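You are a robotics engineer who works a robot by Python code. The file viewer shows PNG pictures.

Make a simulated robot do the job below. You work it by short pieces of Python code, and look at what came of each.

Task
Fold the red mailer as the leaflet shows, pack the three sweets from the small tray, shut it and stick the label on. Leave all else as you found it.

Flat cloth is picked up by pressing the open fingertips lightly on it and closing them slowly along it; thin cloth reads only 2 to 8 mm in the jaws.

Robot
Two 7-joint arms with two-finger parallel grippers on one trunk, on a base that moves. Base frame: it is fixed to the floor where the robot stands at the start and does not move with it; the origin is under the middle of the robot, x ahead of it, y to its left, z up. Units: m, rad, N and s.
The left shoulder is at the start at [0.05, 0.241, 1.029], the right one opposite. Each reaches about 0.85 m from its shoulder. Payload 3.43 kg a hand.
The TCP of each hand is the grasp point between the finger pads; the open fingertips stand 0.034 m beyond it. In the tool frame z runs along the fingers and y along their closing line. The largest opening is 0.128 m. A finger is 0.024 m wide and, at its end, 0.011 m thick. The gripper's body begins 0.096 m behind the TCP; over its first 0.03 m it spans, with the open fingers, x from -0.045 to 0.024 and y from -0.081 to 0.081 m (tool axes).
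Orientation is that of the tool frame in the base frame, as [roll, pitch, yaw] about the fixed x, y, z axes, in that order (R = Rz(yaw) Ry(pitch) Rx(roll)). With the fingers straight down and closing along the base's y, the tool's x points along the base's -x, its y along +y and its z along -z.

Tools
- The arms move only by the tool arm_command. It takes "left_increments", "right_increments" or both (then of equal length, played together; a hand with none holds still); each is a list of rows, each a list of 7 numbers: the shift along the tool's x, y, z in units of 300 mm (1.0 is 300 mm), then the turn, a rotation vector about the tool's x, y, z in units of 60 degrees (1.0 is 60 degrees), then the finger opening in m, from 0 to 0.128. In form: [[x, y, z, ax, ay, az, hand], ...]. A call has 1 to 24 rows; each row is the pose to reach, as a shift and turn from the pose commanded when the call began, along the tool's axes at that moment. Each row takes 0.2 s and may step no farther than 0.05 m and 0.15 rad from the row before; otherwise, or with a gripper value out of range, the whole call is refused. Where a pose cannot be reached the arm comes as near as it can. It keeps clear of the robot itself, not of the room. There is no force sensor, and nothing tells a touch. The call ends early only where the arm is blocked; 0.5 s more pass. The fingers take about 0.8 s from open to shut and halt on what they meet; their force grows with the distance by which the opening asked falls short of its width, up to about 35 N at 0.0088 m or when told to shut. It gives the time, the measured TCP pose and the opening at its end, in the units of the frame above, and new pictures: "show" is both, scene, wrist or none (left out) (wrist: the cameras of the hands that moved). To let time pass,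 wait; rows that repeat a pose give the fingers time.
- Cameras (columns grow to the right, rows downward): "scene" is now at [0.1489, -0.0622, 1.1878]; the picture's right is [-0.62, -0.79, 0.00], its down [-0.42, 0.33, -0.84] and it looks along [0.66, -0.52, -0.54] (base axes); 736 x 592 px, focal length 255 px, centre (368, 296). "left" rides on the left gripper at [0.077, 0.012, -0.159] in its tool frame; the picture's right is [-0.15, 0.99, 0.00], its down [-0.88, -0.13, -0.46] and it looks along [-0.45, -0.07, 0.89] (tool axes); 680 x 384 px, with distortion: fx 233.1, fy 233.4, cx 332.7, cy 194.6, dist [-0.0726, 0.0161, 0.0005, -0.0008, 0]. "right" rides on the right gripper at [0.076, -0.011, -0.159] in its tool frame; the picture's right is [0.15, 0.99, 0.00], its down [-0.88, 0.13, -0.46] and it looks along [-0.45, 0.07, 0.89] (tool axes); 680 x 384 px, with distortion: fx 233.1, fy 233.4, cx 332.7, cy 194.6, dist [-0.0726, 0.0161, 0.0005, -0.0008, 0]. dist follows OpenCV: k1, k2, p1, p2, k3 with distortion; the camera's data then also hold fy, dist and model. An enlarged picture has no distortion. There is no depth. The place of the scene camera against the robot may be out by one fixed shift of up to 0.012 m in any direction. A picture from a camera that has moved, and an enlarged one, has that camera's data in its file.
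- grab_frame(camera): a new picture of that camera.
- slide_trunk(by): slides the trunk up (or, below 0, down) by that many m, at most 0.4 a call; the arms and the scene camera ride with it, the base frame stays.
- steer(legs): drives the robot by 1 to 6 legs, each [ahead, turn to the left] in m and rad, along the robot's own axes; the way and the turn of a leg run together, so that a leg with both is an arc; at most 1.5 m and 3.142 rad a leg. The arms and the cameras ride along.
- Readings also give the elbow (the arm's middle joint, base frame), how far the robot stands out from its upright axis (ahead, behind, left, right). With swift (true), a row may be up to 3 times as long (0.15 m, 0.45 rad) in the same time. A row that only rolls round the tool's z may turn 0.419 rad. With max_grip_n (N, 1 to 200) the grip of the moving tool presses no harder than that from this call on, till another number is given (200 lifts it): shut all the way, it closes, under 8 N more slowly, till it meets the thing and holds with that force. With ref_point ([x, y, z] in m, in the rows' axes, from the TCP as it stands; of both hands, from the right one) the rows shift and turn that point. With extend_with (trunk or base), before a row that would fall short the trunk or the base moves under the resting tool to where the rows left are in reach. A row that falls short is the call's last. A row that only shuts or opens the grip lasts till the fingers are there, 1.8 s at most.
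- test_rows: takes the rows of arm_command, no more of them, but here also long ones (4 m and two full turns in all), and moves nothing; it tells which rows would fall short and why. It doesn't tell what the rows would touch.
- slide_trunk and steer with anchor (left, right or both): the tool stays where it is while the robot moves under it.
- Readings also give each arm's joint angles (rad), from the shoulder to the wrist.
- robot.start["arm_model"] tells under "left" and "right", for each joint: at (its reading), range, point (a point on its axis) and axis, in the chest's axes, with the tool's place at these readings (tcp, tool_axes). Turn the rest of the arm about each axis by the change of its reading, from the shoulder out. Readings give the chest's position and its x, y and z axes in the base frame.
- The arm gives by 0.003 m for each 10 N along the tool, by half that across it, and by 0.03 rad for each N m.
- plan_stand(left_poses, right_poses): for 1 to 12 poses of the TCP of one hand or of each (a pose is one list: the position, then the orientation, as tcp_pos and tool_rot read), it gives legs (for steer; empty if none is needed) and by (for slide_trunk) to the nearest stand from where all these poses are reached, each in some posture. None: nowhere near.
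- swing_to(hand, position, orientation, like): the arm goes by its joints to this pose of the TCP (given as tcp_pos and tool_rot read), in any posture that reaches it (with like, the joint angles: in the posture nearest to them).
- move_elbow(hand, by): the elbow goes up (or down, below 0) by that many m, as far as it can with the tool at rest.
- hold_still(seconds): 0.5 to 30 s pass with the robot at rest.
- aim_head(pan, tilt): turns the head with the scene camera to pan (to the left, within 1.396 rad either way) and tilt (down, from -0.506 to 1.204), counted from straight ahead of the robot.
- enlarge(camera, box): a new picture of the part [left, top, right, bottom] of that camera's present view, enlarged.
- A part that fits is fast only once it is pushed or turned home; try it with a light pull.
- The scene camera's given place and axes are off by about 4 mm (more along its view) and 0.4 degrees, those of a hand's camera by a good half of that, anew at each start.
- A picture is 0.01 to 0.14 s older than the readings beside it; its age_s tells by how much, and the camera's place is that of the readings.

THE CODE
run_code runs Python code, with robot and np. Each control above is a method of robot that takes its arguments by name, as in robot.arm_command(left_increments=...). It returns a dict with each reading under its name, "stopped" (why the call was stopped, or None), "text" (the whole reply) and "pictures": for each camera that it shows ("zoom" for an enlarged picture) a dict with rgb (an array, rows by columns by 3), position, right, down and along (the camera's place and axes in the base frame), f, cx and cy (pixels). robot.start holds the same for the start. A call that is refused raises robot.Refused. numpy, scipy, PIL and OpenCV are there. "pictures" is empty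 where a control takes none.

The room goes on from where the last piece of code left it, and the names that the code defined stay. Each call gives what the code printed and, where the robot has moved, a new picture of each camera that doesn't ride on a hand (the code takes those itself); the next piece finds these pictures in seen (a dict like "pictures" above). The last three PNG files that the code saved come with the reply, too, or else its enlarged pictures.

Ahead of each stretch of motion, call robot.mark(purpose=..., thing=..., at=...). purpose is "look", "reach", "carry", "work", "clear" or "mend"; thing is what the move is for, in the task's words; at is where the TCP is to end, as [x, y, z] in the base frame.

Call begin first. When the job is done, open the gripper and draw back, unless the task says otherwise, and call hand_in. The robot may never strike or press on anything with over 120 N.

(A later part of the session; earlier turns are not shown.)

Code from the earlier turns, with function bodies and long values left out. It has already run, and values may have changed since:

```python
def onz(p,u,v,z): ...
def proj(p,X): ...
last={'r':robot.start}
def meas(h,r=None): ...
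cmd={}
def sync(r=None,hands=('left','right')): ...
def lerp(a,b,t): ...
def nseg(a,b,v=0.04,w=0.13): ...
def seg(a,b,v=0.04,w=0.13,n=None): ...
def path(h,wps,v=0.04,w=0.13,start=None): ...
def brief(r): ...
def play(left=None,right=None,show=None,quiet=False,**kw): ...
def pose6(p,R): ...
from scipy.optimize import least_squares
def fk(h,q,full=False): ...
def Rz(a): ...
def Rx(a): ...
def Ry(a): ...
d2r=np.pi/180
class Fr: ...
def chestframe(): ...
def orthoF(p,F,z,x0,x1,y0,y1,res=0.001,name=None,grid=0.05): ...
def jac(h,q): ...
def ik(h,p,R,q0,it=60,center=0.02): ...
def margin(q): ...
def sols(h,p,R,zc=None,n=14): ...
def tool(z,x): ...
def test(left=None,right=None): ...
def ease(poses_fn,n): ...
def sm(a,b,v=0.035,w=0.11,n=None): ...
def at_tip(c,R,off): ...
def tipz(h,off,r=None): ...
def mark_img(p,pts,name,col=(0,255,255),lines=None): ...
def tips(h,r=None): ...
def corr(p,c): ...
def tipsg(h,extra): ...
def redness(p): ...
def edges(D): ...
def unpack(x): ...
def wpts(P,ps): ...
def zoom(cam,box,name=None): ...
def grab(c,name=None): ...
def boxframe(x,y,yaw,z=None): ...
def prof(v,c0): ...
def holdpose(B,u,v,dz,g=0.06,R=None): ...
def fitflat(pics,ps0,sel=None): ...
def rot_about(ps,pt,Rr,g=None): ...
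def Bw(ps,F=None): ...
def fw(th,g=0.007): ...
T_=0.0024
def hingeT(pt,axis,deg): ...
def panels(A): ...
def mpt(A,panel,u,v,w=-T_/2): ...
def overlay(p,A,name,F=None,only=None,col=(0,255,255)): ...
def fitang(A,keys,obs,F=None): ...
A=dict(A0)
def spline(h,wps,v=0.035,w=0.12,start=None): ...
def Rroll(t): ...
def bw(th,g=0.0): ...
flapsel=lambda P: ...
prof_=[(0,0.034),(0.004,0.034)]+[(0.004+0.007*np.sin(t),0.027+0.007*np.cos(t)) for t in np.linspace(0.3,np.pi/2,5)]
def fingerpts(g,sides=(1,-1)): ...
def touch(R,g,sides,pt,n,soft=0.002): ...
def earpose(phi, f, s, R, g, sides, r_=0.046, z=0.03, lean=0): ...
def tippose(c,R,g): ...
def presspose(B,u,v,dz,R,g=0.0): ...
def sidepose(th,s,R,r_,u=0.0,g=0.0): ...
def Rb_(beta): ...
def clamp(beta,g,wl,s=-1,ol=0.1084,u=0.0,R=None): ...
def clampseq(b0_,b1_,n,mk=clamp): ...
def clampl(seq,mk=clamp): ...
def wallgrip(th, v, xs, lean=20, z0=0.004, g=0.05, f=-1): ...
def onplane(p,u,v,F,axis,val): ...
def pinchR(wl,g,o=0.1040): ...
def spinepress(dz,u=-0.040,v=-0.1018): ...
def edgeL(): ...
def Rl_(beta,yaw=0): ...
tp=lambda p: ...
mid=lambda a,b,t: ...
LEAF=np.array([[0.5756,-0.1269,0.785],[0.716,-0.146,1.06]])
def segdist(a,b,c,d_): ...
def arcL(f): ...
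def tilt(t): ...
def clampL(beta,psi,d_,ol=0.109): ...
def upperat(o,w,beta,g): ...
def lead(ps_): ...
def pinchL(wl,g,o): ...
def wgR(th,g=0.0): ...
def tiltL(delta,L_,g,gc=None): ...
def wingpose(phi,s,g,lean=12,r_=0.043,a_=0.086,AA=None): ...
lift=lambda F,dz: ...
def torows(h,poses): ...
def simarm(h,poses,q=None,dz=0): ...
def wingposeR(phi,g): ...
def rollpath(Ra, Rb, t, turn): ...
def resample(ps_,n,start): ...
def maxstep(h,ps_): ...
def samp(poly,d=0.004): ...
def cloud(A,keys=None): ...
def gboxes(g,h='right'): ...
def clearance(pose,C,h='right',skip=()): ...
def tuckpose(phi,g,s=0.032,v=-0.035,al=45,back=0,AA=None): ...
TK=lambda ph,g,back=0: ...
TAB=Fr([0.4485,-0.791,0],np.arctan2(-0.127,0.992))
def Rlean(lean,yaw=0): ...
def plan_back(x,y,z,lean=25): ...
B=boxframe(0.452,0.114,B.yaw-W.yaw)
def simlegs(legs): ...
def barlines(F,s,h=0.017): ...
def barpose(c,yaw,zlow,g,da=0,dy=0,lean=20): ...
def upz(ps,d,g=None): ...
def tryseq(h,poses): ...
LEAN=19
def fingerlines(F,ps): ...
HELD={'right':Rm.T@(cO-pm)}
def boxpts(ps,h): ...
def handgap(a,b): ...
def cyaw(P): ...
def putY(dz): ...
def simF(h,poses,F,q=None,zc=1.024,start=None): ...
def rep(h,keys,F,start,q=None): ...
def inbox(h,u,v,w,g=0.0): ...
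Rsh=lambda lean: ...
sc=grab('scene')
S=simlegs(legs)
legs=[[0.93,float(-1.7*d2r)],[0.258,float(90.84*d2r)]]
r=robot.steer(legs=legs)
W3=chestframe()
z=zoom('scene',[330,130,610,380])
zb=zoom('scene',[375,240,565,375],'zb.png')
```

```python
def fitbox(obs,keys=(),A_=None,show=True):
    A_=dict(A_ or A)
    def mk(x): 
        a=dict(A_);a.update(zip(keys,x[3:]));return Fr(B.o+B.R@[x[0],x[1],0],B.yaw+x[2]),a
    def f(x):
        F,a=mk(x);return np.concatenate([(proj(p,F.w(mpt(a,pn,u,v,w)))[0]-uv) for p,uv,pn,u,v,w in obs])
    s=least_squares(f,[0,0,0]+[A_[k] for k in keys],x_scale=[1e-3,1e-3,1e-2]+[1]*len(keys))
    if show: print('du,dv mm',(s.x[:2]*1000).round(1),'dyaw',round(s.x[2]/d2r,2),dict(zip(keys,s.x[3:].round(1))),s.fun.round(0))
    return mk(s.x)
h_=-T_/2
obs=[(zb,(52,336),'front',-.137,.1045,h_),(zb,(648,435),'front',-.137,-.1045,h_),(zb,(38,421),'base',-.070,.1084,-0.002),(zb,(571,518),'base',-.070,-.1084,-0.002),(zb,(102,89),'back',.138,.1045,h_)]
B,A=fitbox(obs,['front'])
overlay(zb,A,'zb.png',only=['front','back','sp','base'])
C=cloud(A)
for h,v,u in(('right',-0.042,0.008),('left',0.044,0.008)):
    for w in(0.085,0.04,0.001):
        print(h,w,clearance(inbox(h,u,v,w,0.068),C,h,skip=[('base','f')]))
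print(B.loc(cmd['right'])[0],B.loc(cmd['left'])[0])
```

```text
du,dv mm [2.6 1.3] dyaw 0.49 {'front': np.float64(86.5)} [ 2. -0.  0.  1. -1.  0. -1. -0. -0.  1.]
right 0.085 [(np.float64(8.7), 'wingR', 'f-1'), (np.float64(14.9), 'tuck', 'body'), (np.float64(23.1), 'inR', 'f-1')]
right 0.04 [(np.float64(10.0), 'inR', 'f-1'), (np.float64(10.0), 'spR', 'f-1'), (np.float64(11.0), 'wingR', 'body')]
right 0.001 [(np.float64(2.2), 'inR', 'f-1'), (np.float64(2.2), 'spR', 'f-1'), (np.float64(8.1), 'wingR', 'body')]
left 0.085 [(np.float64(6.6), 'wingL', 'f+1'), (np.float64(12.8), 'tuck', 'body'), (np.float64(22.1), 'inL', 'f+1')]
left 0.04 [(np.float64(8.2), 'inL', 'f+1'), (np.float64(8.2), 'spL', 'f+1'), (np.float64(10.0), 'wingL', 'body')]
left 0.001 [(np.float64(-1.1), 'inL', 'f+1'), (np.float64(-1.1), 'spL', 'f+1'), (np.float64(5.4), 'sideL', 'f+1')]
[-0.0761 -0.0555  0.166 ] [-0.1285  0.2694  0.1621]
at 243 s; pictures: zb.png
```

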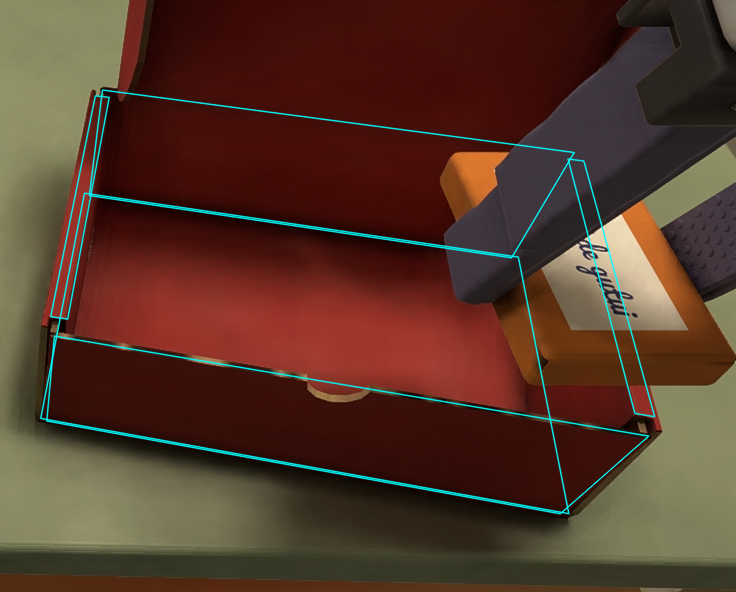

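```python
pm,Rm=meas('left',last['r']);zl_=zoom('left',[210,70,450,230])
ztop=(pm+Rm@HELD['left'])[2]+0.030
Pq=np.array([onz(zl_,*uv,ztop) for uv in[(292,187),(381,177),(398,349),(333,355)]]);print('yellow centre rel. purple (W3):',(W3.R.T@(Pq.mean(0)-pm-Rm@HELD['left'])).round(4))
BAR={'right':np.array([0.0425,0.0275,0.008]),'left':np.array([0.055,0.0275,0.015])}
def barclear(ps,h,C):
    p,R,g=ps;Rb=R@Rlean(LEAN).T;c=p+R@HELD[h]+Rb@[0,0,BAR[h][2]];best=[]
    for k,pts in C.items():
        if k=='base': continue
        d=np.abs((pts-c)@Rb)-BAR[h];best.append((round(float((np.linalg.norm(np.maximum(d,0),axis=1)+np.minimum(d.max(1),0)).min()-T_/2)*1000,1),k))
    return min(best)
Rr=spline('right',[Bw(inbox('right',-0.012,-0.04,0.082)),Bw(inbox('right',0.006,-0.04,0.012))],v=0.022,w=0.08)
Rr+=sm(Rr[-1],Bw(inbox('right',0.007,-0.04,0.0025)),n=2)
for x in Rr: 
    y=B.loc(x);print(y[0].round(3),barclear(y,'right',C),clearance((y[0],y[1],0.055),C,'right',skip=[('base','f')])[0])
test(right=Rr)
```

```text
yellow centre rel. purple (W3): [-0.0027  0.0013  0.03  ]
[-0.067 -0.053  0.158] (30.2, 'wingR') (np.float64(53.9), 'inR', 'f-1')
[-0.053 -0.048  0.145] (23.7, 'wingR') (np.float64(42.6), 'inR', 'f-1')
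[-0.038 -0.043  0.133] (22.9, 'wingR') (np.float64(33.2), 'inR', 'f-1')
[-0.024 -0.038  0.12 ] (23.3, 'front') (np.float64(27.3), 'inR', 'f-1')
[-0.019 -0.038  0.1  ] (22.6, 'front') (np.float64(22.7), 'inR', 'f-1')
[-0.014 -0.038  0.081] (26.3, 'front') (np.float64(18.8), 'inR', 'f-1')
[-0.009 -0.038  0.062] (23.4, 'back') (np.float64(14.2), 'wingR', 'body')
[-0.006 -0.038  0.05 ] (20.1, 'back') (np.float64(10.7), 'wingR', 'body')
[-0.005 -0.038  0.045] (19.4, 'back') (np.float64(9.9), 'wingR', 'body')
[-0.005 -0.038  0.04 ] (18.7, 'back') (np.float64(9.2), 'wingR', 'body')
right every row is in reach
at 243 s; pictures: scene, 485_zoom.png
```

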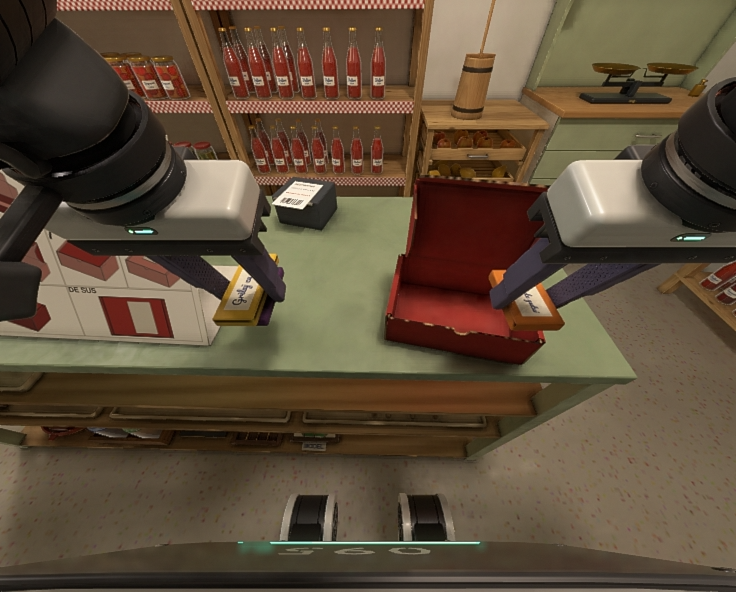

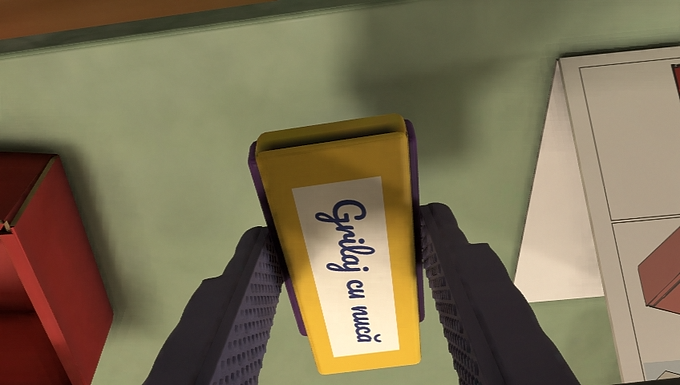

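```python
robot.mark(purpose='carry',thing='orange sweet into the mailer',at=Rr[-1][0].tolist())
r=play(right=Rr,max_grip_n=12)
pm,Rm=meas('right',r);wz=B.l(pm+Rm@HELD['right']);print(wz)
if wz[2]<0.0035:
    r=play(right=[(Rr[-1][0],Rr[-1][1],0.063)])
z=zoom('right',[230,50,470,230],'zr.png')
```

```text
t=244.9 stopped=None
 left p=[ 0.5537 -0.2512  0.9453] err=[0.0002 0.     0.0002] aerr=0.000 g=0.0542 q=[2.121, 0.754, -1.56, 2.276, -1.347, 1.587, -1.623]
 right p=[ 0.5767 -0.5825  0.8237] err=[-0.0002 -0.0004  0.0002] aerr=0.006 g=0.0548 q=[1.649, 0.86, -1.564, 2.244, 1.325, -1.597, 1.58]
[ 0.0068 -0.0405  0.0027]
t=245.7 stopped=None
 left p=[ 0.5536 -0.2512  0.9452] err=[0.0001 0.     0.0001] aerr=0.000 g=0.0542 q=[2.121, 0.754, -1.56, 2.276, -1.347, 1.587, -1.623]
 right p=[ 0.5768 -0.5825  0.8235] err=[-0.0001 -0.0004  0.    ] aerr=0.006 g=0.0628 q=[1.649, 0.86, -1.564, 2.244, 1.323, -1.597, 1.58]
at 246 s; pictures: scene, zr.png
```

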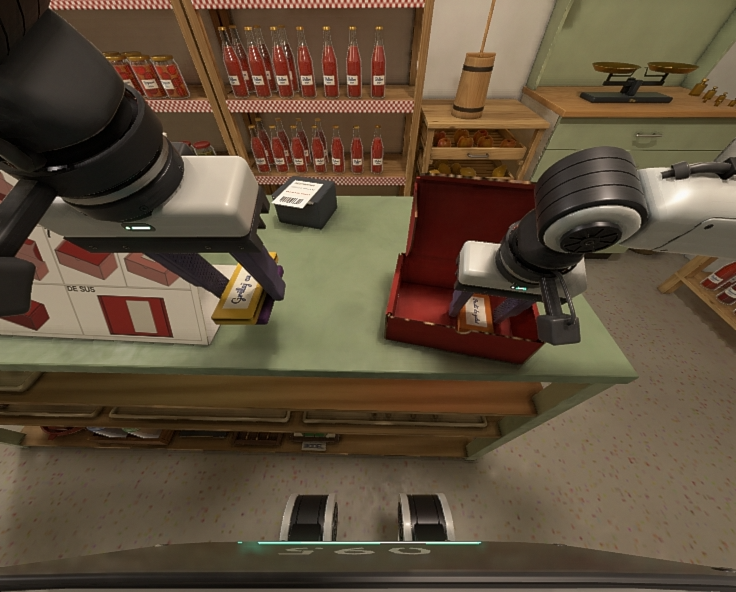

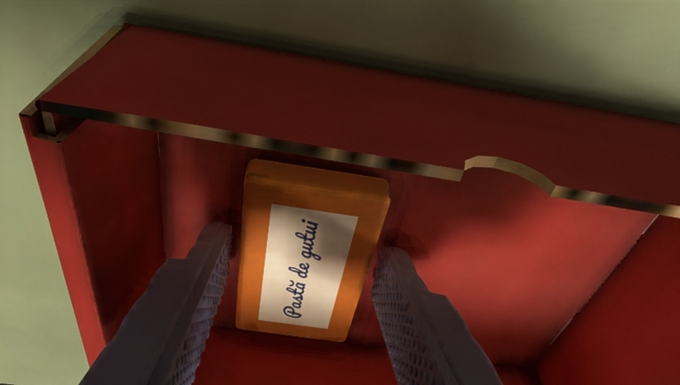

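```python
def Rback(pit=35,yw=18):
    z=np.array([-np.sin(yw*d2r)*np.cos(pit*d2r),np.cos(yw*d2r)*np.cos(pit*d2r),-np.sin(pit*d2r)]);return tool(z,[-1,0,0])
def backstop(gap,v=-0.025,w=0.038,R=None,AA=None):
    R=Rback() if R is None else R;a=(AA or A)['back'];u=0.0693+0.0012+w/np.tan(a*d2r)
    return (touch(R,0.0,(1,-1),np.array([u+gap,v,w]),np.array([1.,0,0])),R,0.0)
print(backstop(0.001)[0],clearance(backstop(0.001),C,'right'))
a=B.loc(cmd['right'])
r1=(a[0]+np.array([-0.03,0.0,0.092]),a[1],0.063)
r2=(np.array([-0.03,-0.14,0.135]),mid(r1,backstop(0),0.4),0.02)
r3=(np.array([0.07,-0.165,0.11]),mid(r1,backstop(0),0.8),0.0)
bs=backstop(0.012);r4=(bs[0]+np.array([0.012,-0.06,0.02]),bs[1],0.0)
Rr=spline('right',[Bw(x) for x in(r1,r2,r3,r4,backstop(0.008))],v=0.036,w=0.13)
l1=inbox('left',-0.052,0.05,0.092);l2=inbox('left',-0.002,0.038,0.076);l3=inbox('left',0.007,0.038,0.012)
Ll=[cmd['left']]*3+spline('left',[Bw(x) for x in(l1,l2,l3)],v=0.027,w=0.08)
Ll+=sm(Ll[-1],Bw(inbox('left',0.008,0.038,0.0015)),n=2)
n=max(len(Ll),len(Rr));Ll2=Ll+[Ll[-1]]*(n-len(Ll));Rr2=Rr+[Rr[-1]]*(n-len(Rr))
for x,y in zip(Ll2,Rr2):
    xl=B.loc(x);xl=(xl[0],xl[1],0.055);yl=B.loc(y)
    print(xl[0].round(3),barclear(xl,'left',C),clearance(xl,C,'left',skip=[('base','f')])[0],'|',yl[0].round(3),clearance((yl[0],yl[1],max(yl[2],0.03)),C,'right',skip=[('base','f')])[0],handgap(xl,yl)[0])
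print(n,robot.test_rows(left_increments=torows('left',Ll2),right_increments=torows('right',Rr2))['text'])
for h,rows in(('left',Ll2),('right',Rr2)):
    o=simarm(h,rows);print(h,o[-1][0].round(2),min(min(segdist(x[2],x[3],*LEAF),segdist(x[3],p[0],*LEAF)) for x,p in zip(o,rows)))
```

```text
[ 0.093  -0.0478  0.0548] [(np.float64(0.9), 'back', 'f+1'), (np.float64(8.4), 'lid', 'f+1'), (np.float64(16.1), 'wingR', 'body2')]
[-0.129  0.269  0.162] (152.4, 'sideL') (np.float64(145.2), 'sideL', 'f-1') | [-0.011 -0.038  0.06 ] (np.float64(12.7), 'inR', 'f-1') 151.9
[-0.129  0.269  0.162] (152.4, 'sideL') (np.float64(145.2), 'sideL', 'f-1') | [-0.022 -0.038  0.093] (np.float64(18.7), 'inR', 'f-1') 144.4
[-0.129  0.269  0.162] (152.4, 'sideL') (np.float64(145.2), 'sideL', 'f-1') | [-0.032 -0.038  0.125] (np.float64(27.6), 'inR', 'f-1') 142.1
[-0.124  0.254  0.16 ] (136.7, 'sideL') (np.float64(130.1), 'sideL', 'f-1') | [-0.034 -0.06   0.133] (np.float64(25.4), 'inR', 'f-1') 162.3
[-0.116  0.229  0.156] (110.9, 'sideL') (np.float64(105.3), 'sideL', 'f-1') | [-0.032 -0.089  0.134] (np.float64(24.2), 'sideR', 'f-1') 178.5
[-0.109  0.204  0.153] (85.8, 'sideL') (np.float64(81.8), 'sideL', 'f-1') | [-0.031 -0.118  0.134] (np.float64(30.7), 'sideR', 'f-1') 193.0
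[-0.101  0.179  0.149] (62.3, 'sideL') (np.float64(60.7), 'sideL', 'f-1') | [-0.024 -0.142  0.133] (np.float64(32.8), 'wingR', 'f+1') 205.0
[-0.093  0.154  0.146] (42.8, 'sideL') (np.float64(45.6), 'sideL', 'f-1') | [ 0.005 -0.149  0.126] (np.float64(18.9), 'wingR', 'f+1') 204.5
[-0.086  0.128  0.142] (33.6, 'inL') (np.float64(39.9), 'front', 'f-1') | [ 0.033 -0.156  0.119] (np.float64(19.5), 'wingR', 'f+1') 208.7
[-0.078  0.103  0.139] (28.0, 'wingL') (np.float64(35.4), 'front', 'f-1') | [ 0.061 -0.163  0.112] (np.float64(22.5), 'wingR', 'f+1') 217.3
[-0.07   0.078  0.135] (22.1, 'wingL') (np.float64(30.0), 'sideL', 'f+1') | [ 0.083 -0.148  0.1  ] (np.float64(9.1), 'lid', 'f+1') 194.5
[-0.063  0.053  0.132] (18.1, 'wingL') (np.float64(27.7), 'inL', 'f+1') | [ 0.103 -0.124  0.085] (np.float64(9.2), 'lid', 'f+1') 165.9
[-0.04   0.044  0.125] (16.8, 'wingL') (np.float64(25.6), 'inL', 'f+1') | [ 0.113 -0.098  0.072] (np.float64(20.0), 'lid', 'f+1') 136.3
[-0.016  0.039  0.117] (15.3, 'front') (np.float64(23.2), 'wingL', 'f+1') | [ 0.105 -0.067  0.061] (np.float64(12.1), 'back', 'f+1') 92.2
[-0.009  0.038  0.093] (14.0, 'back') (np.float64(22.1), 'tuck', 'body2') | [ 0.1   -0.048  0.055] (np.float64(7.3), 'back', 'f+1') 69.5
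[-0.005  0.038  0.067] (9.3, 'back') (np.float64(11.0), 'wingL', 'body') | [ 0.1   -0.048  0.055] (np.float64(7.3), 'back', 'f+1') 63.6
[-0.003  0.038  0.051] (6.6, 'back') (np.float64(8.0), 'wingL', 'body') | [ 0.1   -0.048  0.055] (np.float64(7.3), 'back', 'f+1') 64.6
[-0.002  0.038  0.046] (5.9, 'back') (np.float64(7.1), 'wingL', 'body') | [ 0.1   -0.048  0.055] (np.float64(7.3), 'back', 'f+1') 65.4
[-0.002  0.038  0.041] (5.2, 'back') (np.float64(6.4), 'wingL', 'body') | [ 0.1   -0.048  0.055] (np.float64(7.3), 'back', 'f+1') 66.4
19 every row is in reach
left [ 1.82 -0.08 -1.73  1.57 -1.66  1.35 -1.68] 0.14844384219533757
right [ 1.44  0.94 -1.53  1.24  2.48 -1.37  0.23] 0.44648482740304546
at 246 s; pictures: scene
```

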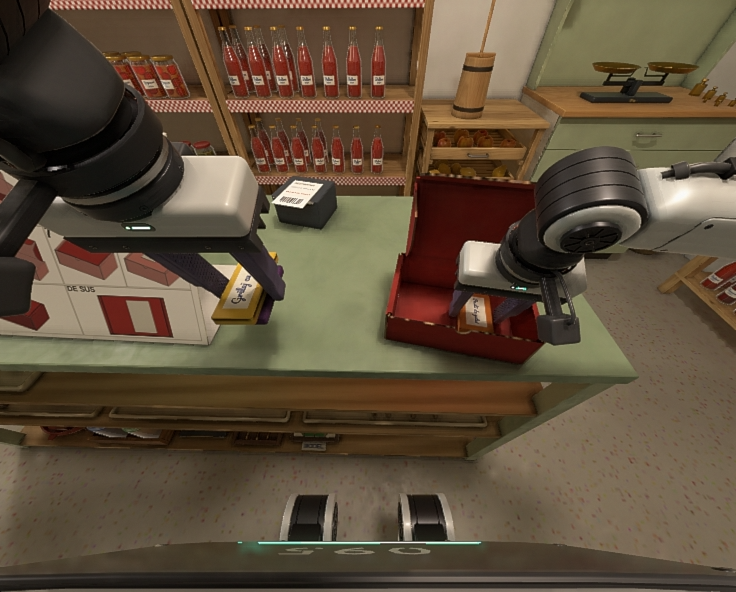

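```python
r2=(np.array([-0.025,-0.155,0.135]),mid(r1,backstop(0),0.4),0.02)
r3=(np.array([0.09,-0.18,0.105]),mid(r1,backstop(0),0.85),0.0)
r4=(bs[0]+np.array([0.018,-0.055,0.018]),bs[1],0.0)
Rr=spline('right',[Bw(x) for x in(r1,r2,r3,r4,backstop(0.014))],v=0.036,w=0.13)
Rr+=sm(Rr[-1],Bw(backstop(0.003)),n=2)
l1=inbox('left',-0.054,0.046,0.092);l2=inbox('left',-0.004,0.038,0.078);l3=inbox('left',0.005,0.038,0.014)
Ll=[cmd['left']]*2+spline('left',[Bw(x) for x in(l1,l2,l3)],v=0.025,w=0.08)
Ll+=sm(Ll[-1],Bw(inbox('left',0.007,0.038,0.0015)),n=2)
n=max(len(Ll),len(Rr));Ll2=Ll+[Ll[-1]]*(n-len(Ll));Rr2=Rr+[Rr[-1]]*(n-len(Rr))
cl=[clearance(B.loc(lerp(a_,b_,t)),C,'right',skip=[('base','f')])[0][0] for a_,b_ in zip(Rr[:-3],Rr[1:-2]) for t in(0.5,1)]
print(n,min(cl),min(barclear(B.loc(x),'left',C) for x in Ll),min(handgap((x[0],x[1],0.055),y)[0] for x,y in zip(Ll2,Rr2)))
t_=robot.test_rows(left_increments=torows('left',Ll2),right_increments=torows('right',Rr2))['text'];print(t_)
if 'short' not in t_ and min(cl)>9:
    robot.mark(purpose='carry',thing='purple and yellow sweets into the mailer',at=Ll[-1][0].tolist())
    r=play(left=Ll,right=Rr,max_grip_n=16)
    pm,Rm=meas('left',r);wz=B.l(pm+Rm@HELD['left']);print(wz)
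    z=zoom('left',[130,20,530,270],'zl.png');pr=grab('right');overlay(pr,A,'r.png',only=['back','sideR','lid'])
```

```text
19 13.7 (6.2, 'back') 61.3
every row is in reach
t=249.9 stopped=None
 left p=[ 0.6026 -0.5104  0.8242] err=[0.0005 0.0001 0.0004] aerr=0.006 g=0.0542 q=[1.838, -0.077, -1.772, 1.578, -1.641, 1.304, -1.669]
 right p=[ 0.6686 -0.6221  0.8372] err=[-0.0003 -0.0004 -0.0006] aerr=0.004 g=0.0002 q=[1.311, 0.951, -1.333, 1.278, 2.37, -1.393, 0.288]
[0.0075 0.038  0.0019]
at 250 s; pictures: scene, zl.png, r.png
```

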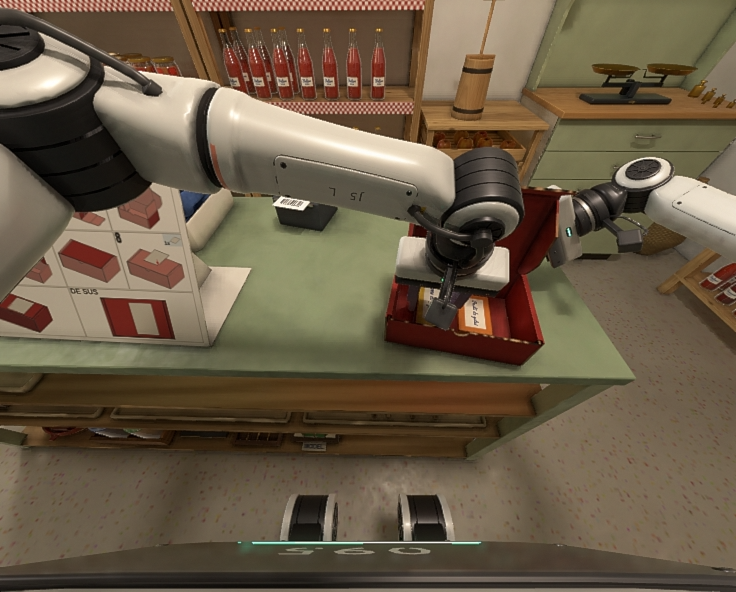

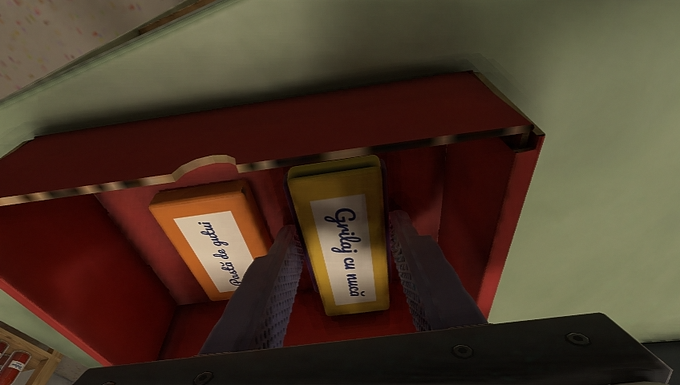

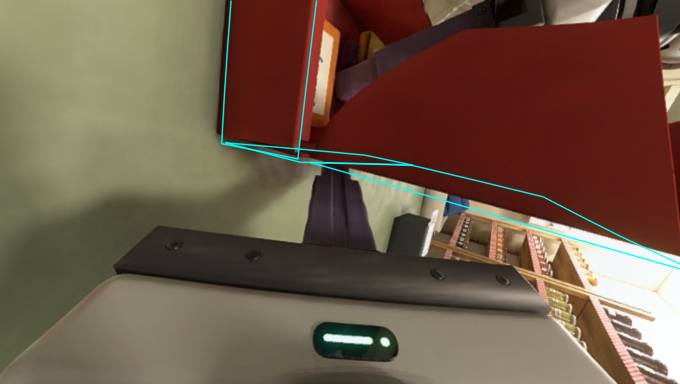

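```python
zoom('scene',[100,225,200,300],'z8.png')
VP=-0.025
def onpanel(AA,panel,a,R,g,side,gap=0.0):
    M=panels(AA)[0][panel];pt=(M@np.array([a,VP,-T_-gap,1]))[:3];n=-M[:3,2]
    return (touch(R,g,(side,),pt,n),R,g)
def phi_of(l): return float(np.interp(l,[-1,38,50,58,75],[65,81,94,102,102]))
def shutB(l,g,lean=20,s=0.037,ph=None,gap=0.0):
    AA=dict(A,lid=l,tuck=phi_of(l) if ph is None else ph);return onpanel(AA,'tuck',0.2725+s,Rsh(lean),g,1,gap),AA
for g in(0.046,0.05,0.054):
    ps,AA=shutB(66,g);M=panels(AA)[0]['lid'];Fp=ps[0]+fingerpts(g,(-1,))@ps[1].T;q=(Fp-M[:3,3])@M[:3,:3]
    i=q[:,2].argmax();print(g,'A gap',round(-T_-q[i,2],4),'from crease',round(0.2725-q[i,0],4))
G0=0.05
for l in(-1,10,20,30,40,50,58,62,66,70,72):
    ps,AA=shutB(l,G0);CC=cloud(AA);tipp=mpt(AA,'tuck',0.335,0,-T_);wl=mpt(AA,'front',-0.137,0,0)
    print(l,AA['tuck'],ps[0].round(4),clearance(ps,{k:CC[k] for k in('lid','front','wingL','wingR')},'left')[:2],'tip-wall',((tipp-wl)[[0,2]]*1000).round(1),handgap(Bw(ps),cmd['right'])[0])
```

```text
0.046 A gap -0.004 from crease 0.0383
0.05 A gap -0.0011 from crease 0.0411
0.054 A gap 0.0018 from crease 0.0439
-1 65.0 [ 0.0677 -0.025   0.2618] [(np.float64(28.9), 'lid', 'f+1'), (np.float64(63.1), 'wingR', 'f+1')] tip-wall [ 96.4 165.7] 71.2
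10 69.51282051282051 [ 0.0367 -0.025   0.2519] [(np.float64(28.9), 'lid', 'f+1'), (np.float64(62.5), 'wingR', 'f+1')] tip-wall [ 64.5 148.9] 68.4
20 73.61538461538461 [ 0.0112 -0.025   0.2378] [(np.float64(23.8), 'lid', 'f-1'), (np.float64(61.6), 'wingR', 'f+1')] tip-wall [ 39.9 128.4] 68.9
30 77.71794871794872 [-0.0108 -0.025   0.2195] [(np.float64(17.4), 'lid', 'f-1'), (np.float64(60.5), 'wingR', 'f+1')] tip-wall [ 20.3 104. ] 76.4
40 83.16666666666667 [-0.0286 -0.025   0.1976] [(np.float64(13.1), 'lid', 'f-1'), (np.float64(59.4), 'wingR', 'f+1')] tip-wall [ 7.1 75.7] 88.7
50 94.0 [-0.0391 -0.025   0.1708] [(np.float64(7.8), 'lid', 'f-1'), (np.float64(57.4), 'wingR', 'f+1')] tip-wall [ 4.6 42.5] 101.8
58 102.0 [-0.0426 -0.025   0.1501] [(np.float64(3.8), 'lid', 'f-1'), (np.float64(39.2), 'front', 'f+1')] tip-wall [ 7.9 18.7] 97.6
62 102.0 [-0.0453 -0.025   0.1411] [(np.float64(1.4), 'lid', 'f-1'), (np.float64(29.8), 'front', 'f+1')] tip-wall [7.  9.2] 96.4
66 102.0 [-0.0473 -0.025   0.1319] [(np.float64(-0.1), 'lid', 'f-1'), (np.float64(20.4), 'front', 'f+1')] tip-wall [ 6.8 -0.4] 93.9
70 102.0 [-0.0487 -0.025   0.1226] [(np.float64(-2.1), 'lid', 'f-1'), (np.float64(11.0), 'front', 'f+1')] tip-wall [ 7.2 -9.9] 91.5
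72 102.0 [-0.0491 -0.025   0.1179] [(np.float64(-3.0), 'lid', 'f-1'), (np.float64(6.4), 'front', 'f+1')] tip-wall [  7.7 -14.7] 90.3
at 250 s; pictures: z8.png
```

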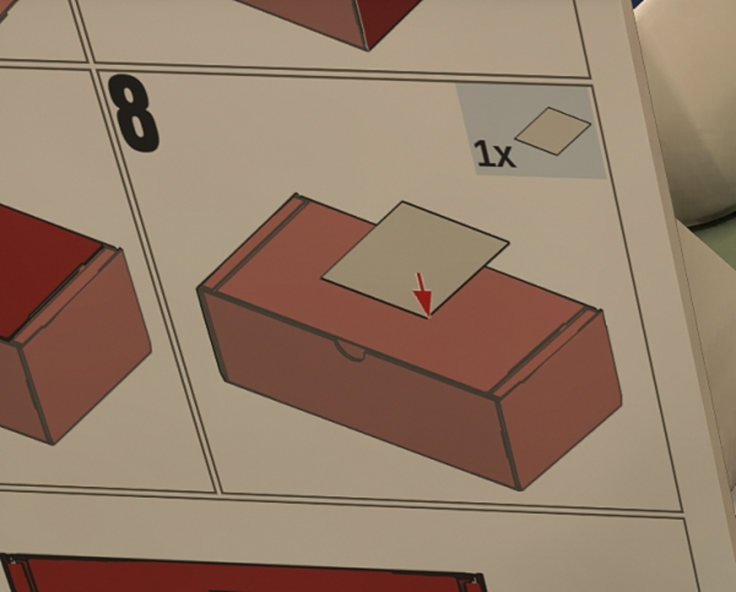

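```python
a=B.loc(cmd['left']);st=shutB(-1,G0,gap=0.008)[0]
k1=(a[0]+np.array([-0.035,0,0.098]),a[1],0.063)
k2=(np.array([-0.04,0.01,0.235]),mid(k1,st,0.45),G0)
k3=(np.array([0.02,-0.018,0.285]),mid(k1,st,0.85),G0)
k4=(st[0]+np.array([-0.004,0,0.012]),st[1],G0)
Ll=spline('left',[Bw(x) for x in(k1,k2,k3,k4,st)],v=0.034,w=0.135,start=(cmd['left'][0],cmd['left'][1],0.063))
for x in Ll: print(B.loc(x)[0].round(3),round(x[2],3),clearance(B.loc(x),C,'left',skip=[('base','f')])[0],handgap(x,cmd['right'])[0])
full=Ll+[Bw(shutB(l,G0)[0]) for l in range(-1,71,5)]
test(left=full)
o=simarm('left',full)
for x,p in list(zip(o,full))[::3]: print(x[0].round(2),round(x[1],4),TAB.l(x[2]).round(2),round(min(segdist(x[2],x[3],*LEAF),segdist(x[3],p[0],*LEAF)),2))
```

```text
[-0.009  0.038  0.06 ] 0.063 (np.float64(13.0), 'inL', 'f+1') 63.4
[-0.021  0.038  0.092] 0.063 (np.float64(19.0), 'inL', 'f+1') 75.1
[-0.032  0.038  0.123] 0.063 (np.float64(26.8), 'inL', 'f+1') 97.4
[-0.038  0.035  0.148] 0.062 (np.float64(37.8), 'wingL', 'f+1') 112.8
[-0.038  0.03   0.166] 0.059 (np.float64(42.8), 'wingL', 'f+1') 119.1
[-0.039  0.024  0.185] 0.057 (np.float64(45.2), 'tuck', 'f-1') 123.2
[-0.039  0.019  0.203] 0.054 (np.float64(36.7), 'tuck', 'f-1') 119.0
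[-0.04   0.014  0.221] 0.052 (np.float64(29.8), 'tuck', 'f-1') 118.8
[-0.037  0.009  0.237] 0.05 (np.float64(20.7), 'tuck', 'f-1') 119.1
[-0.024  0.003  0.248] 0.05 (np.float64(2.9), 'tuck', 'f-1') 110.7
[-0.011 -0.003  0.259] 0.05 (np.float64(2.7), 'tuck', 'f-1') 102.5
[ 0.001 -0.009  0.269] 0.05 (np.float64(12.5), 'tuck', 'f-1') 98.2
[ 0.014 -0.015  0.28 ] 0.05 (np.float64(18.6), 'tuck', 'f+1') 98.2
[ 0.034 -0.02   0.284] 0.05 (np.float64(10.5), 'tuck', 'f+1') 94.1
[ 0.061 -0.024  0.281] 0.05 (np.float64(11.2), 'tuck', 'f+1') 87.9
[ 0.071 -0.025  0.269] 0.05 (np.float64(5.1), 'tuck', 'f+1') 73.7
left left hand would fall short: row 10, 11, 12, 13, 14, 15, 16, 17, 18 (row 10: the arm would meet the robot's body; short by 0.027 m and 0.209 rad; another posture of the arm reaches the last pose; with extend_with the robot looks for a place from which the rows are in reach)
[ 1.87 -0.07 -1.73  1.59 -1.61  1.35 -1.67] 0.0 [0.02 0.61 1.11] 0.18
[ 2.01 -0.05 -1.58  1.62 -1.46  1.49 -1.61] 0.0 [0.01 0.62 1.16] 0.21
[ 2.11 -0.09 -1.52  1.49 -1.36  1.55 -1.27] 0.0 [-0.01  0.6   1.19] 0.24
[ 2.22 -0.17 -1.53  1.28 -1.27  1.58 -1.  ] 0.0 [-0.03  0.58  1.21] 0.28
[ 2.26 -0.32 -1.57  0.92 -1.22  1.62 -0.8 ] 0.0 [-0.05  0.53  1.21] 0.31
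[ 2.17 -0.4  -1.59  0.49 -1.29  1.64 -0.74] 0.0969 [-0.04  0.51  1.18] 0.31
[ 2.18 -0.39 -1.57  0.82 -1.3   1.6  -0.55] 0.0 [-0.04  0.51  1.19] 0.3
[ 2.18 -0.29 -1.57  1.1  -1.29  1.55 -0.36] 0.0 [-0.03  0.54  1.19] 0.29
[ 2.16 -0.25 -1.58  1.3  -1.32  1.5  -0.22] 0.0 [-0.03  0.55  1.19] 0.28
[ 2.1  -0.23 -1.6   1.43 -1.39  1.46 -0.11] 0.0 [-0.02  0.56  1.18] 0.26
[ 2.01 -0.23 -1.61  1.5  -1.48  1.45 -0.03] 0.0 [-0.    0.56  1.15] 0.24
at 250 s; pictures: scene
```

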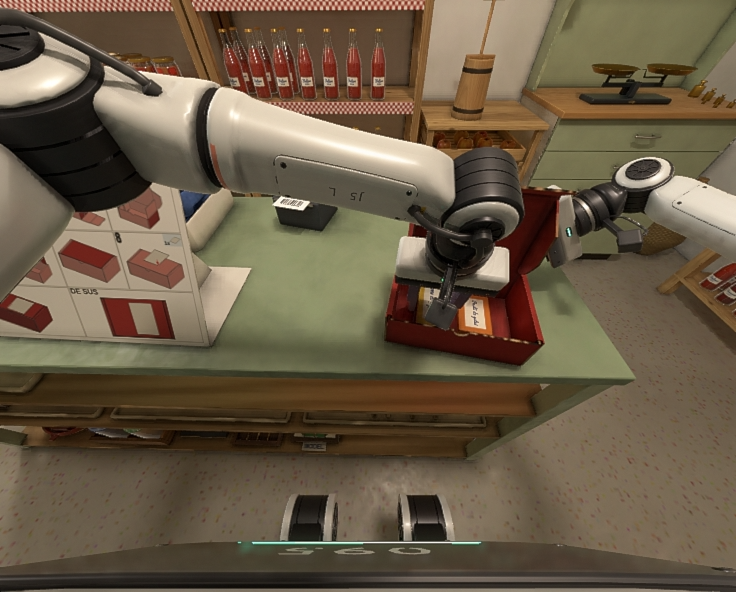

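```python
def mkpath(L0,vp):
    global VP,lean_of
    VP=vp
    lean_of=lambda l:float(np.interp(l,[-1,35,64,72],[L0,27,20,12]))
    st=shutB(-1,G0,lean=L0,gap=0.006)[0]
    k1=(a[0]+np.array([-0.035,0,0.098]),a[1],0.063)
    k2=(np.array([-0.05,0.015,0.225]),mid(k1,st,0.5),G0)
    k3=(st[0]+np.array([-0.05,0.005,0.028]),mid(k1,st,0.9),G0)
    k4=(st[0]+np.array([-0.012,0,0.012]),st[1],G0)
    Ll=spline('left',[Bw(x) for x in(k1,k2,k3,k4,st)],v=0.034,w=0.135,start=(cmd['left'][0],cmd['left'][1],0.063))
    return Ll,[Bw(shutB(l,G0,lean=lean_of(l))[0]) for l in range(-1,71,9)]
for L0,vp in((35,-0.015),(42,-0.015),(42,0.0)):
    Ll,sh=mkpath(L0,vp)
    print(L0,vp,len(Ll),[clearance(B.loc(x),C,'left',skip=[('base','f')])[0][0] for x in Ll])
    test(left=Ll+sh)
    o=simarm('left',Ll+sh);print(o[len(Ll)-1][0].round(2),max(x[1] for x in o))
```

```text
35 -0.015 17 [np.float64(13.0), np.float64(18.9), np.float64(24.6), np.float64(38.2), np.float64(42.1), np.float64(49.2), np.float64(49.6), np.float64(42.2), np.float64(38.7), np.float64(29.6), np.float64(10.5), np.float64(11.2), np.float64(21.4), np.float64(25.7), np.float64(22.4), np.float64(8.3), np.float64(3.7)]
left left hand would fall short: row 15, 16, 17 (row 15: the arm would meet the robot's body; short by 0.016 m and 0.07 rad; another posture of the arm reaches the last pose; with extend_with the robot looks for a place from which the rows are in reach)
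[ 2.22 -0.27 -1.6   1.1  -1.49  1.44 -0.38] 8.720421764431394e-16
42 -0.015 17 [np.float64(13.0), np.float64(19.0), np.float64(25.0), np.float64(38.2), np.float64(41.8), np.float64(48.7), np.float64(49.9), np.float64(42.5), np.float64(37.7), np.float64(27.7), np.float64(11.6), np.float64(15.2), np.float64(25.6), np.float64(26.1), np.float64(22.8), np.float64(8.7), np.float64(4.4)]
left every row is in reach
[ 2.23 -0.23 -1.6   1.26 -1.61  1.4  -0.23] 7.484469289482217e-16
42 0.0 17 [np.float64(13.0), np.float64(19.0), np.float64(25.0), np.float64(38.2), np.float64(41.8), np.float64(48.7), np.float64(49.9), np.float64(42.5), np.float64(37.7), np.float64(27.7), np.float64(11.6), np.float64(15.2), np.float64(25.6), np.float64(26.1), np.float64(22.8), np.float64(8.7), np.float64(4.4)]
left every row is in reach
[ 2.22 -0.18 -1.59  1.32 -1.63  1.41 -0.23] 1.017683965960659e-15
at 250 s; pictures: scene
```

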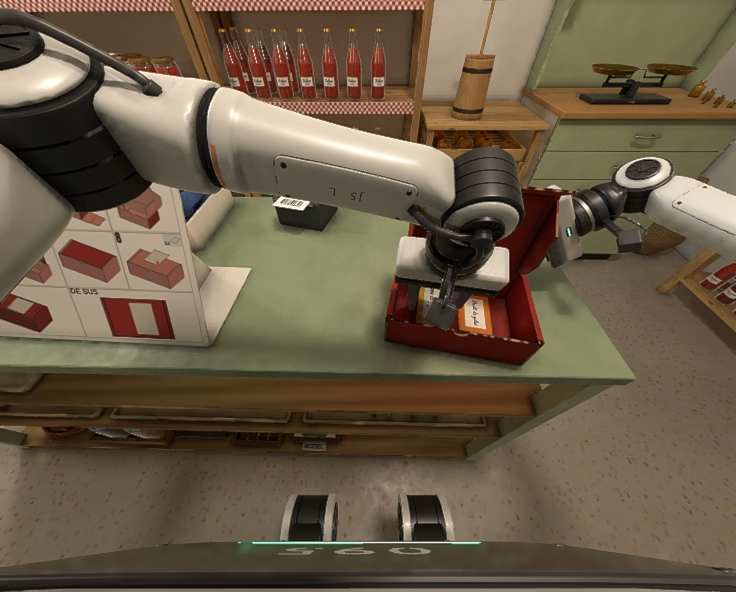

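```python
VP=-0.012;L0=43
lean_of=lambda l:float(np.interp(l,[-1,35,64,72],[L0,27,20,12]))
def s_of(l):
    th=92-l-phi_of(l)+lean_of(l);return 0.037+0.007*max(th,0)*d2r+0.004/(1+np.exp(-th/4))
def shutpose(l,gap=0.0,du=0.0,ph=None):
    ps,AA=shutB(l,G0,lean=lean_of(l),s=s_of(l),gap=gap,ph=ph);return (ps[0]+[du,0,0],ps[1],ps[2])
st=shutpose(-1,gap=0.006)
k1=(a[0]+np.array([-0.035,0,0.098]),a[1],0.063)
k2=(np.array([-0.052,0.015,0.225]),mid(k1,st,0.5),G0)
k3=(st[0]+np.array([-0.045,0.005,0.024]),mid(k1,st,0.9),G0)
k4=(st[0]+np.array([-0.01,0,0.012]),st[1],G0)
op=(cmd['left'][0],cmd['left'][1],0.063)
Ll=[op]+spline('left',[Bw(x) for x in(k1,k2,k3,k4,st)],v=0.034,w=0.135,start=op)
cl=[float(clearance(B.loc(x),C,'left',skip=[('base','f')])[0][0]) for x in Ll];print(cl,maxstep('left',Ll))
t_=robot.test_rows(left_increments=torows('left',Ll))['text'];print(t_)
if 'short' not in t_:
    robot.mark(purpose='reach',thing='lid of the mailer, by its tuck flap',at=Ll[-1][0].tolist())
    r=play(left=Ll)
    zb=zoom('scene',[370,150,600,380]);overlay(zb,A,'z.png')
    zl=zoom('left',[130,20,530,270]);overlay(zl,A,'zl.png',only=['tuck','front','lid'])
```

```text
[7.4, 13.0, 19.0, 24.9, 38.3, 42.1, 49.1, 51.2, 44.0, 39.4, 30.1, 15.2, 18.2, 27.8, 31.6, 30.7, 9.5, 4.3] (np.float64(0.032480321360965285), 0.12896598187442113)
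every row is in reach
t=254.7 stopped=None
 left p=[ 0.6326 -0.5712  1.0619] err=[0.0019 0.0006 0.0012] aerr=0.001 g=0.0507 q=[2.246, -0.195, -1.587, 1.333, -1.628, 1.414, -0.192]
 right p=[ 0.6686 -0.6221  0.8374] err=[-0.0003 -0.0004 -0.0004] aerr=0.004 g=0.0002 q=[1.326, 0.953, -1.358, 1.278, 2.382, -1.386, 0.279]
at 255 s; pictures: scene, z.png, zl.png
```

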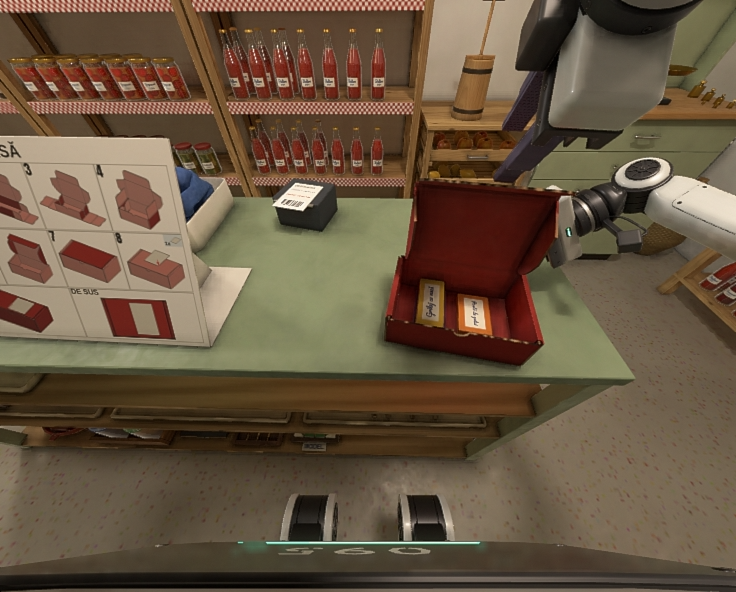

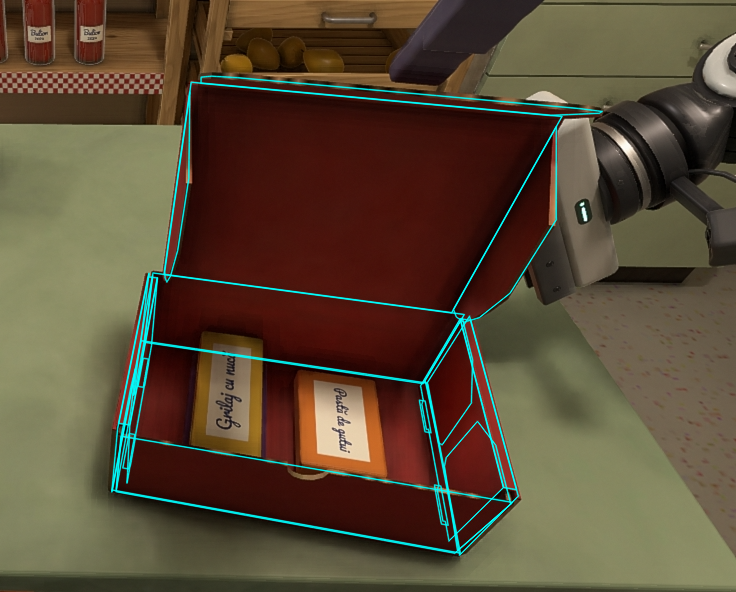

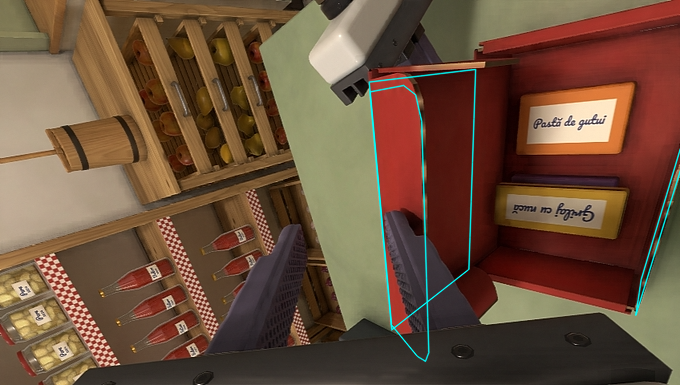

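```python
du_of=lambda l:float(np.interp(l,[30,55],[0,0.004]))
ls=[-1,2,7,13,19,25,31,37,42,47,51,54.5,57]
rows=[Bw(shutpose(l,du=du_of(l))) for l in ls]
print(maxstep('left',rows))
robot.mark(purpose='work',thing='lid of the mailer',at=B.w([-0.05,VP,0.1]).tolist())
r=play(left=rows)
A1=dict(A,lid=57,tuck=phi_of(57))
zb=zoom('scene',[375,235,575,385],'z0.png');overlay(zb,A1,'z.png',only=['tuck','front','lid','sp'])
zl=zoom('left',[200,20,520,260]);overlay(zl,A1,'zl.png',only=['tuck','front','lid'])
```

```text
(np.float64(0.016116648118723112), 0.04654211338651552)
t=257.8 stopped=None
 left p=[ 0.5499 -0.5442  0.9369] err=[-0.0019  0.0022  0.0009] aerr=0.005 g=0.0511 q=[2.065, -0.183, -1.597, 1.518, -1.454, 1.45, -0.066]
 right p=[ 0.669  -0.6223  0.8376] err=[ 0.0001 -0.0006 -0.0002] aerr=0.006 g=0.0002 q=[1.326, 0.953, -1.358, 1.276, 2.382, -1.386, 0.279]
at 258 s; pictures: scene, z0.png, z.png, zl.png
```

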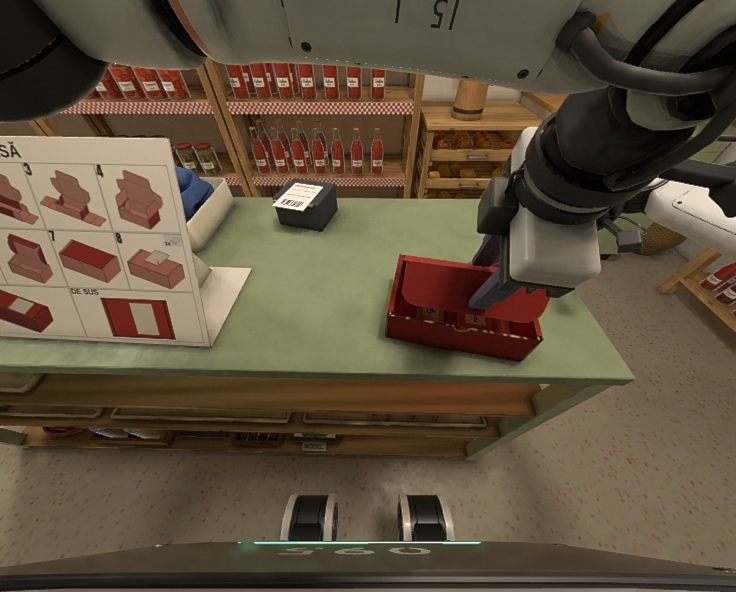

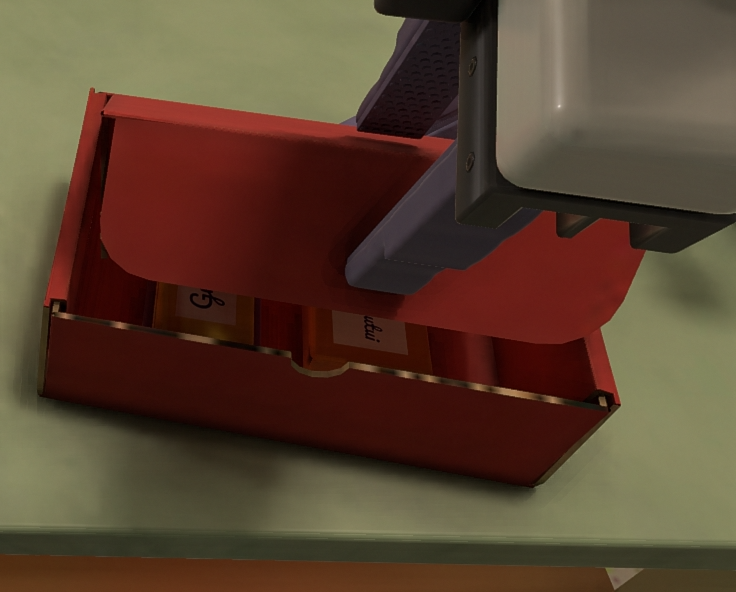

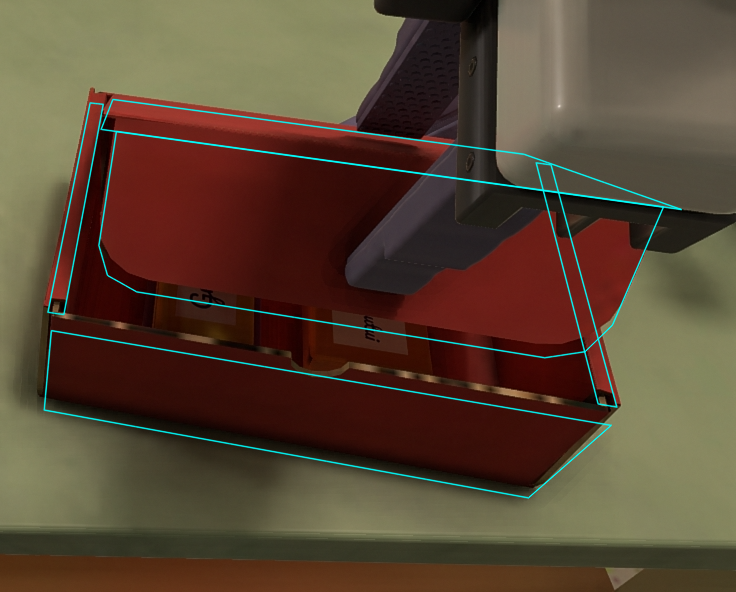

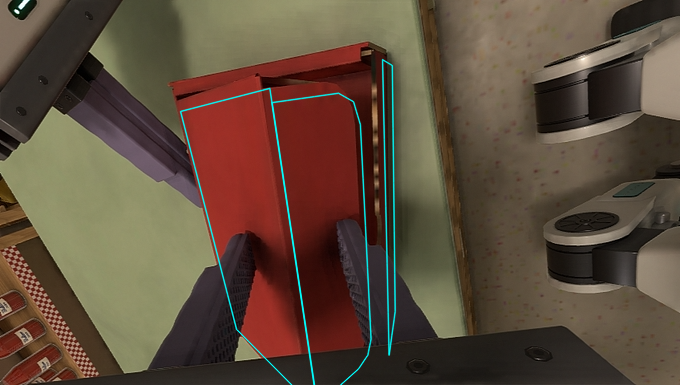

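```python
def linedist(p,uv,P0,P1):
    a,b=proj(p,P0)[0],proj(p,P1)[0];d=(b-a)/np.linalg.norm(b-a);e=np.array(uv)-a;return np.array([d[0]*e[1]-d[1]*e[0]])
def fit2(pts,lines,keys,A_,camfree=(),Bf=None):
    Bf=Bf or B
    def mk(x):
        a=dict(A_);a.update(zip(keys,x[3:3+len(keys)]));return Fr(Bf.o+Bf.R@[x[0],x[1],0],Bf.yaw+x[2]),a
    def cam(p,x):
        for i,c in enumerate(camfree):
            if p is c: k=3+len(keys)+2*i;return corr(p,np.array([x[k],x[k+1],0,0,0,0]))
        return p
    def f(x):
        F,a=mk(x)
        return np.concatenate([(proj(cam(p,x),F.w(mpt(a,pn,u,v,w)))[0]-uv) for p,uv,pn,u,v,w in pts]+[linedist(cam(p,x),uv,F.w(mpt(a,pn,u,-0.07,w)),F.w(mpt(a,pn,u,0.07,w))) for p,uv,pn,u,w in lines]+[x[3+len(keys):]/0.002])
    s=least_squares(f,[0,0,0]+[A_[k] for k in keys]+[0]*2*len(camfree),x_scale=[1e-3,1e-3,1e-2]+[1]*len(keys)+[1e-3]*2*len(camfree))
    print('du,dv mm',(s.x[:2]*1000).round(1),'dyaw',round(s.x[2]/d2r,2),dict(zip(keys,s.x[3:].round(1).tolist())),'cam',(s.x[3+len(keys):]*1000).round(1),s.fun.round(0))
    return mk(s.x)
pts=[(zb,(52,315),'front',-.137,.1045,h_),(zb,(607,407),'front',-.137,-.1045,h_),(zb,(39,396),'base',-.070,.1084,-0.002),(zb,(533,487),'base',-.070,-.1084,-0.002),(zb,(97,93),'back',.138,.1045,h_),
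(zb,(114,117),'tuck',.2725,.091,h_),(zl,(258,76),'lid',.2725,-.0965,h_),(zl,(374,52),'front',-.137,-.1045,h_),(zl,(175,97),'back',.138,-.0965,h_)]
lines=[(zb,(160,279),'tuck',.335,-T_),(zb,(520,341),'tuck',.335,-T_),(zl,(355,130),'tuck',.335,-T_),(zl,(359,210),'tuck',.335,-T_),(zl,(377,130),'front',-.137,h_),(zl,(379,220),'front',-.137,h_)]
B1,A1=fit2(pts,lines,['front','lid','tuck'],A1,camfree=[zl])
for l in(A1['lid'],62,66,70):
    AA=dict(A1,lid=l);print(l,((mpt(AA,'tuck',0.335,0,-T_)-mpt(AA,'front',-0.137,0,0))[[0,2]]*1000).round(1))
pm,Rm=meas('left',r);ps=B1.loc((pm,Rm,r['left_gripper_width']))
for pn,sd in(('tuck',1),('lid',-1)):
    M=panels(A1)[0][pn];q=(ps[0]+fingerpts(ps[2],(sd,))@ps[1].T-M[:3,3])@M[:3,:3];i=q[:,2].argmax();print(pn,'gap',round(-T_-q[i,2],4),'from crease',round(q[i,0]-0.2725,4))
```

```text
du,dv mm [6.6 0.3] dyaw -0.19 {'front': 87.0, 'lid': 56.6, 'tuck': 100.8} cam [-2.   7.2] [ 1.  0. -2.  2. -3.  1.  0.  1.  1. -5.  3. -1.  1. -1. -1. -2.  1.  5.  2. -1. -0. -0. -1. -1. -1.  4.]
56.62286342132572 [ 6.7 22.5]
62 [5.3 9.6]
66 [ 5.  -0.1]
70 [ 5.4 -9.7]
tuck gap 0.0052 from crease 0.0386
lid gap 0.0025 from crease -0.0289
at 258 s; pictures: none, as the robot has not moved
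```

```python
def fingerwire(h,r):
    pm,Rm=meas(h,r);g=r[h+'_gripper_width'];L=[]
    for sy in(1,-1):
        for sx in(1,-1):
            pr_=[(0,-0.02)]+list(prof_)+[(0.011,0.005)]
            L.append(np.array([pm+Rm@[sx*0.012,sy*(g/2+y),z] for y,z in pr_]))
        L.append(np.array([pm+Rm@[sx*0.012,sy*g/2,0.034] for sx in(1,-1)]))
    return L
zf=zoom('scene',[455,250,525,325]);mark_img(zf,None,'zf.png',(0,255,255),fingerwire('left',r)+fingerwire('right',r))
zg=zoom('left',[255,110,405,215]);mark_img(zg,None,'zg.png',(0,255,255),fingerwire('left',r)+fingerwire('right',r))
zh=zoom('right',[200,0,520,240]);overlay(zh,A1,'zh.png',F=B1,only=['back','sideR','lid','wingR'])
```

```text
at 258 s; pictures: zf.png, zg.png, zh.png
```

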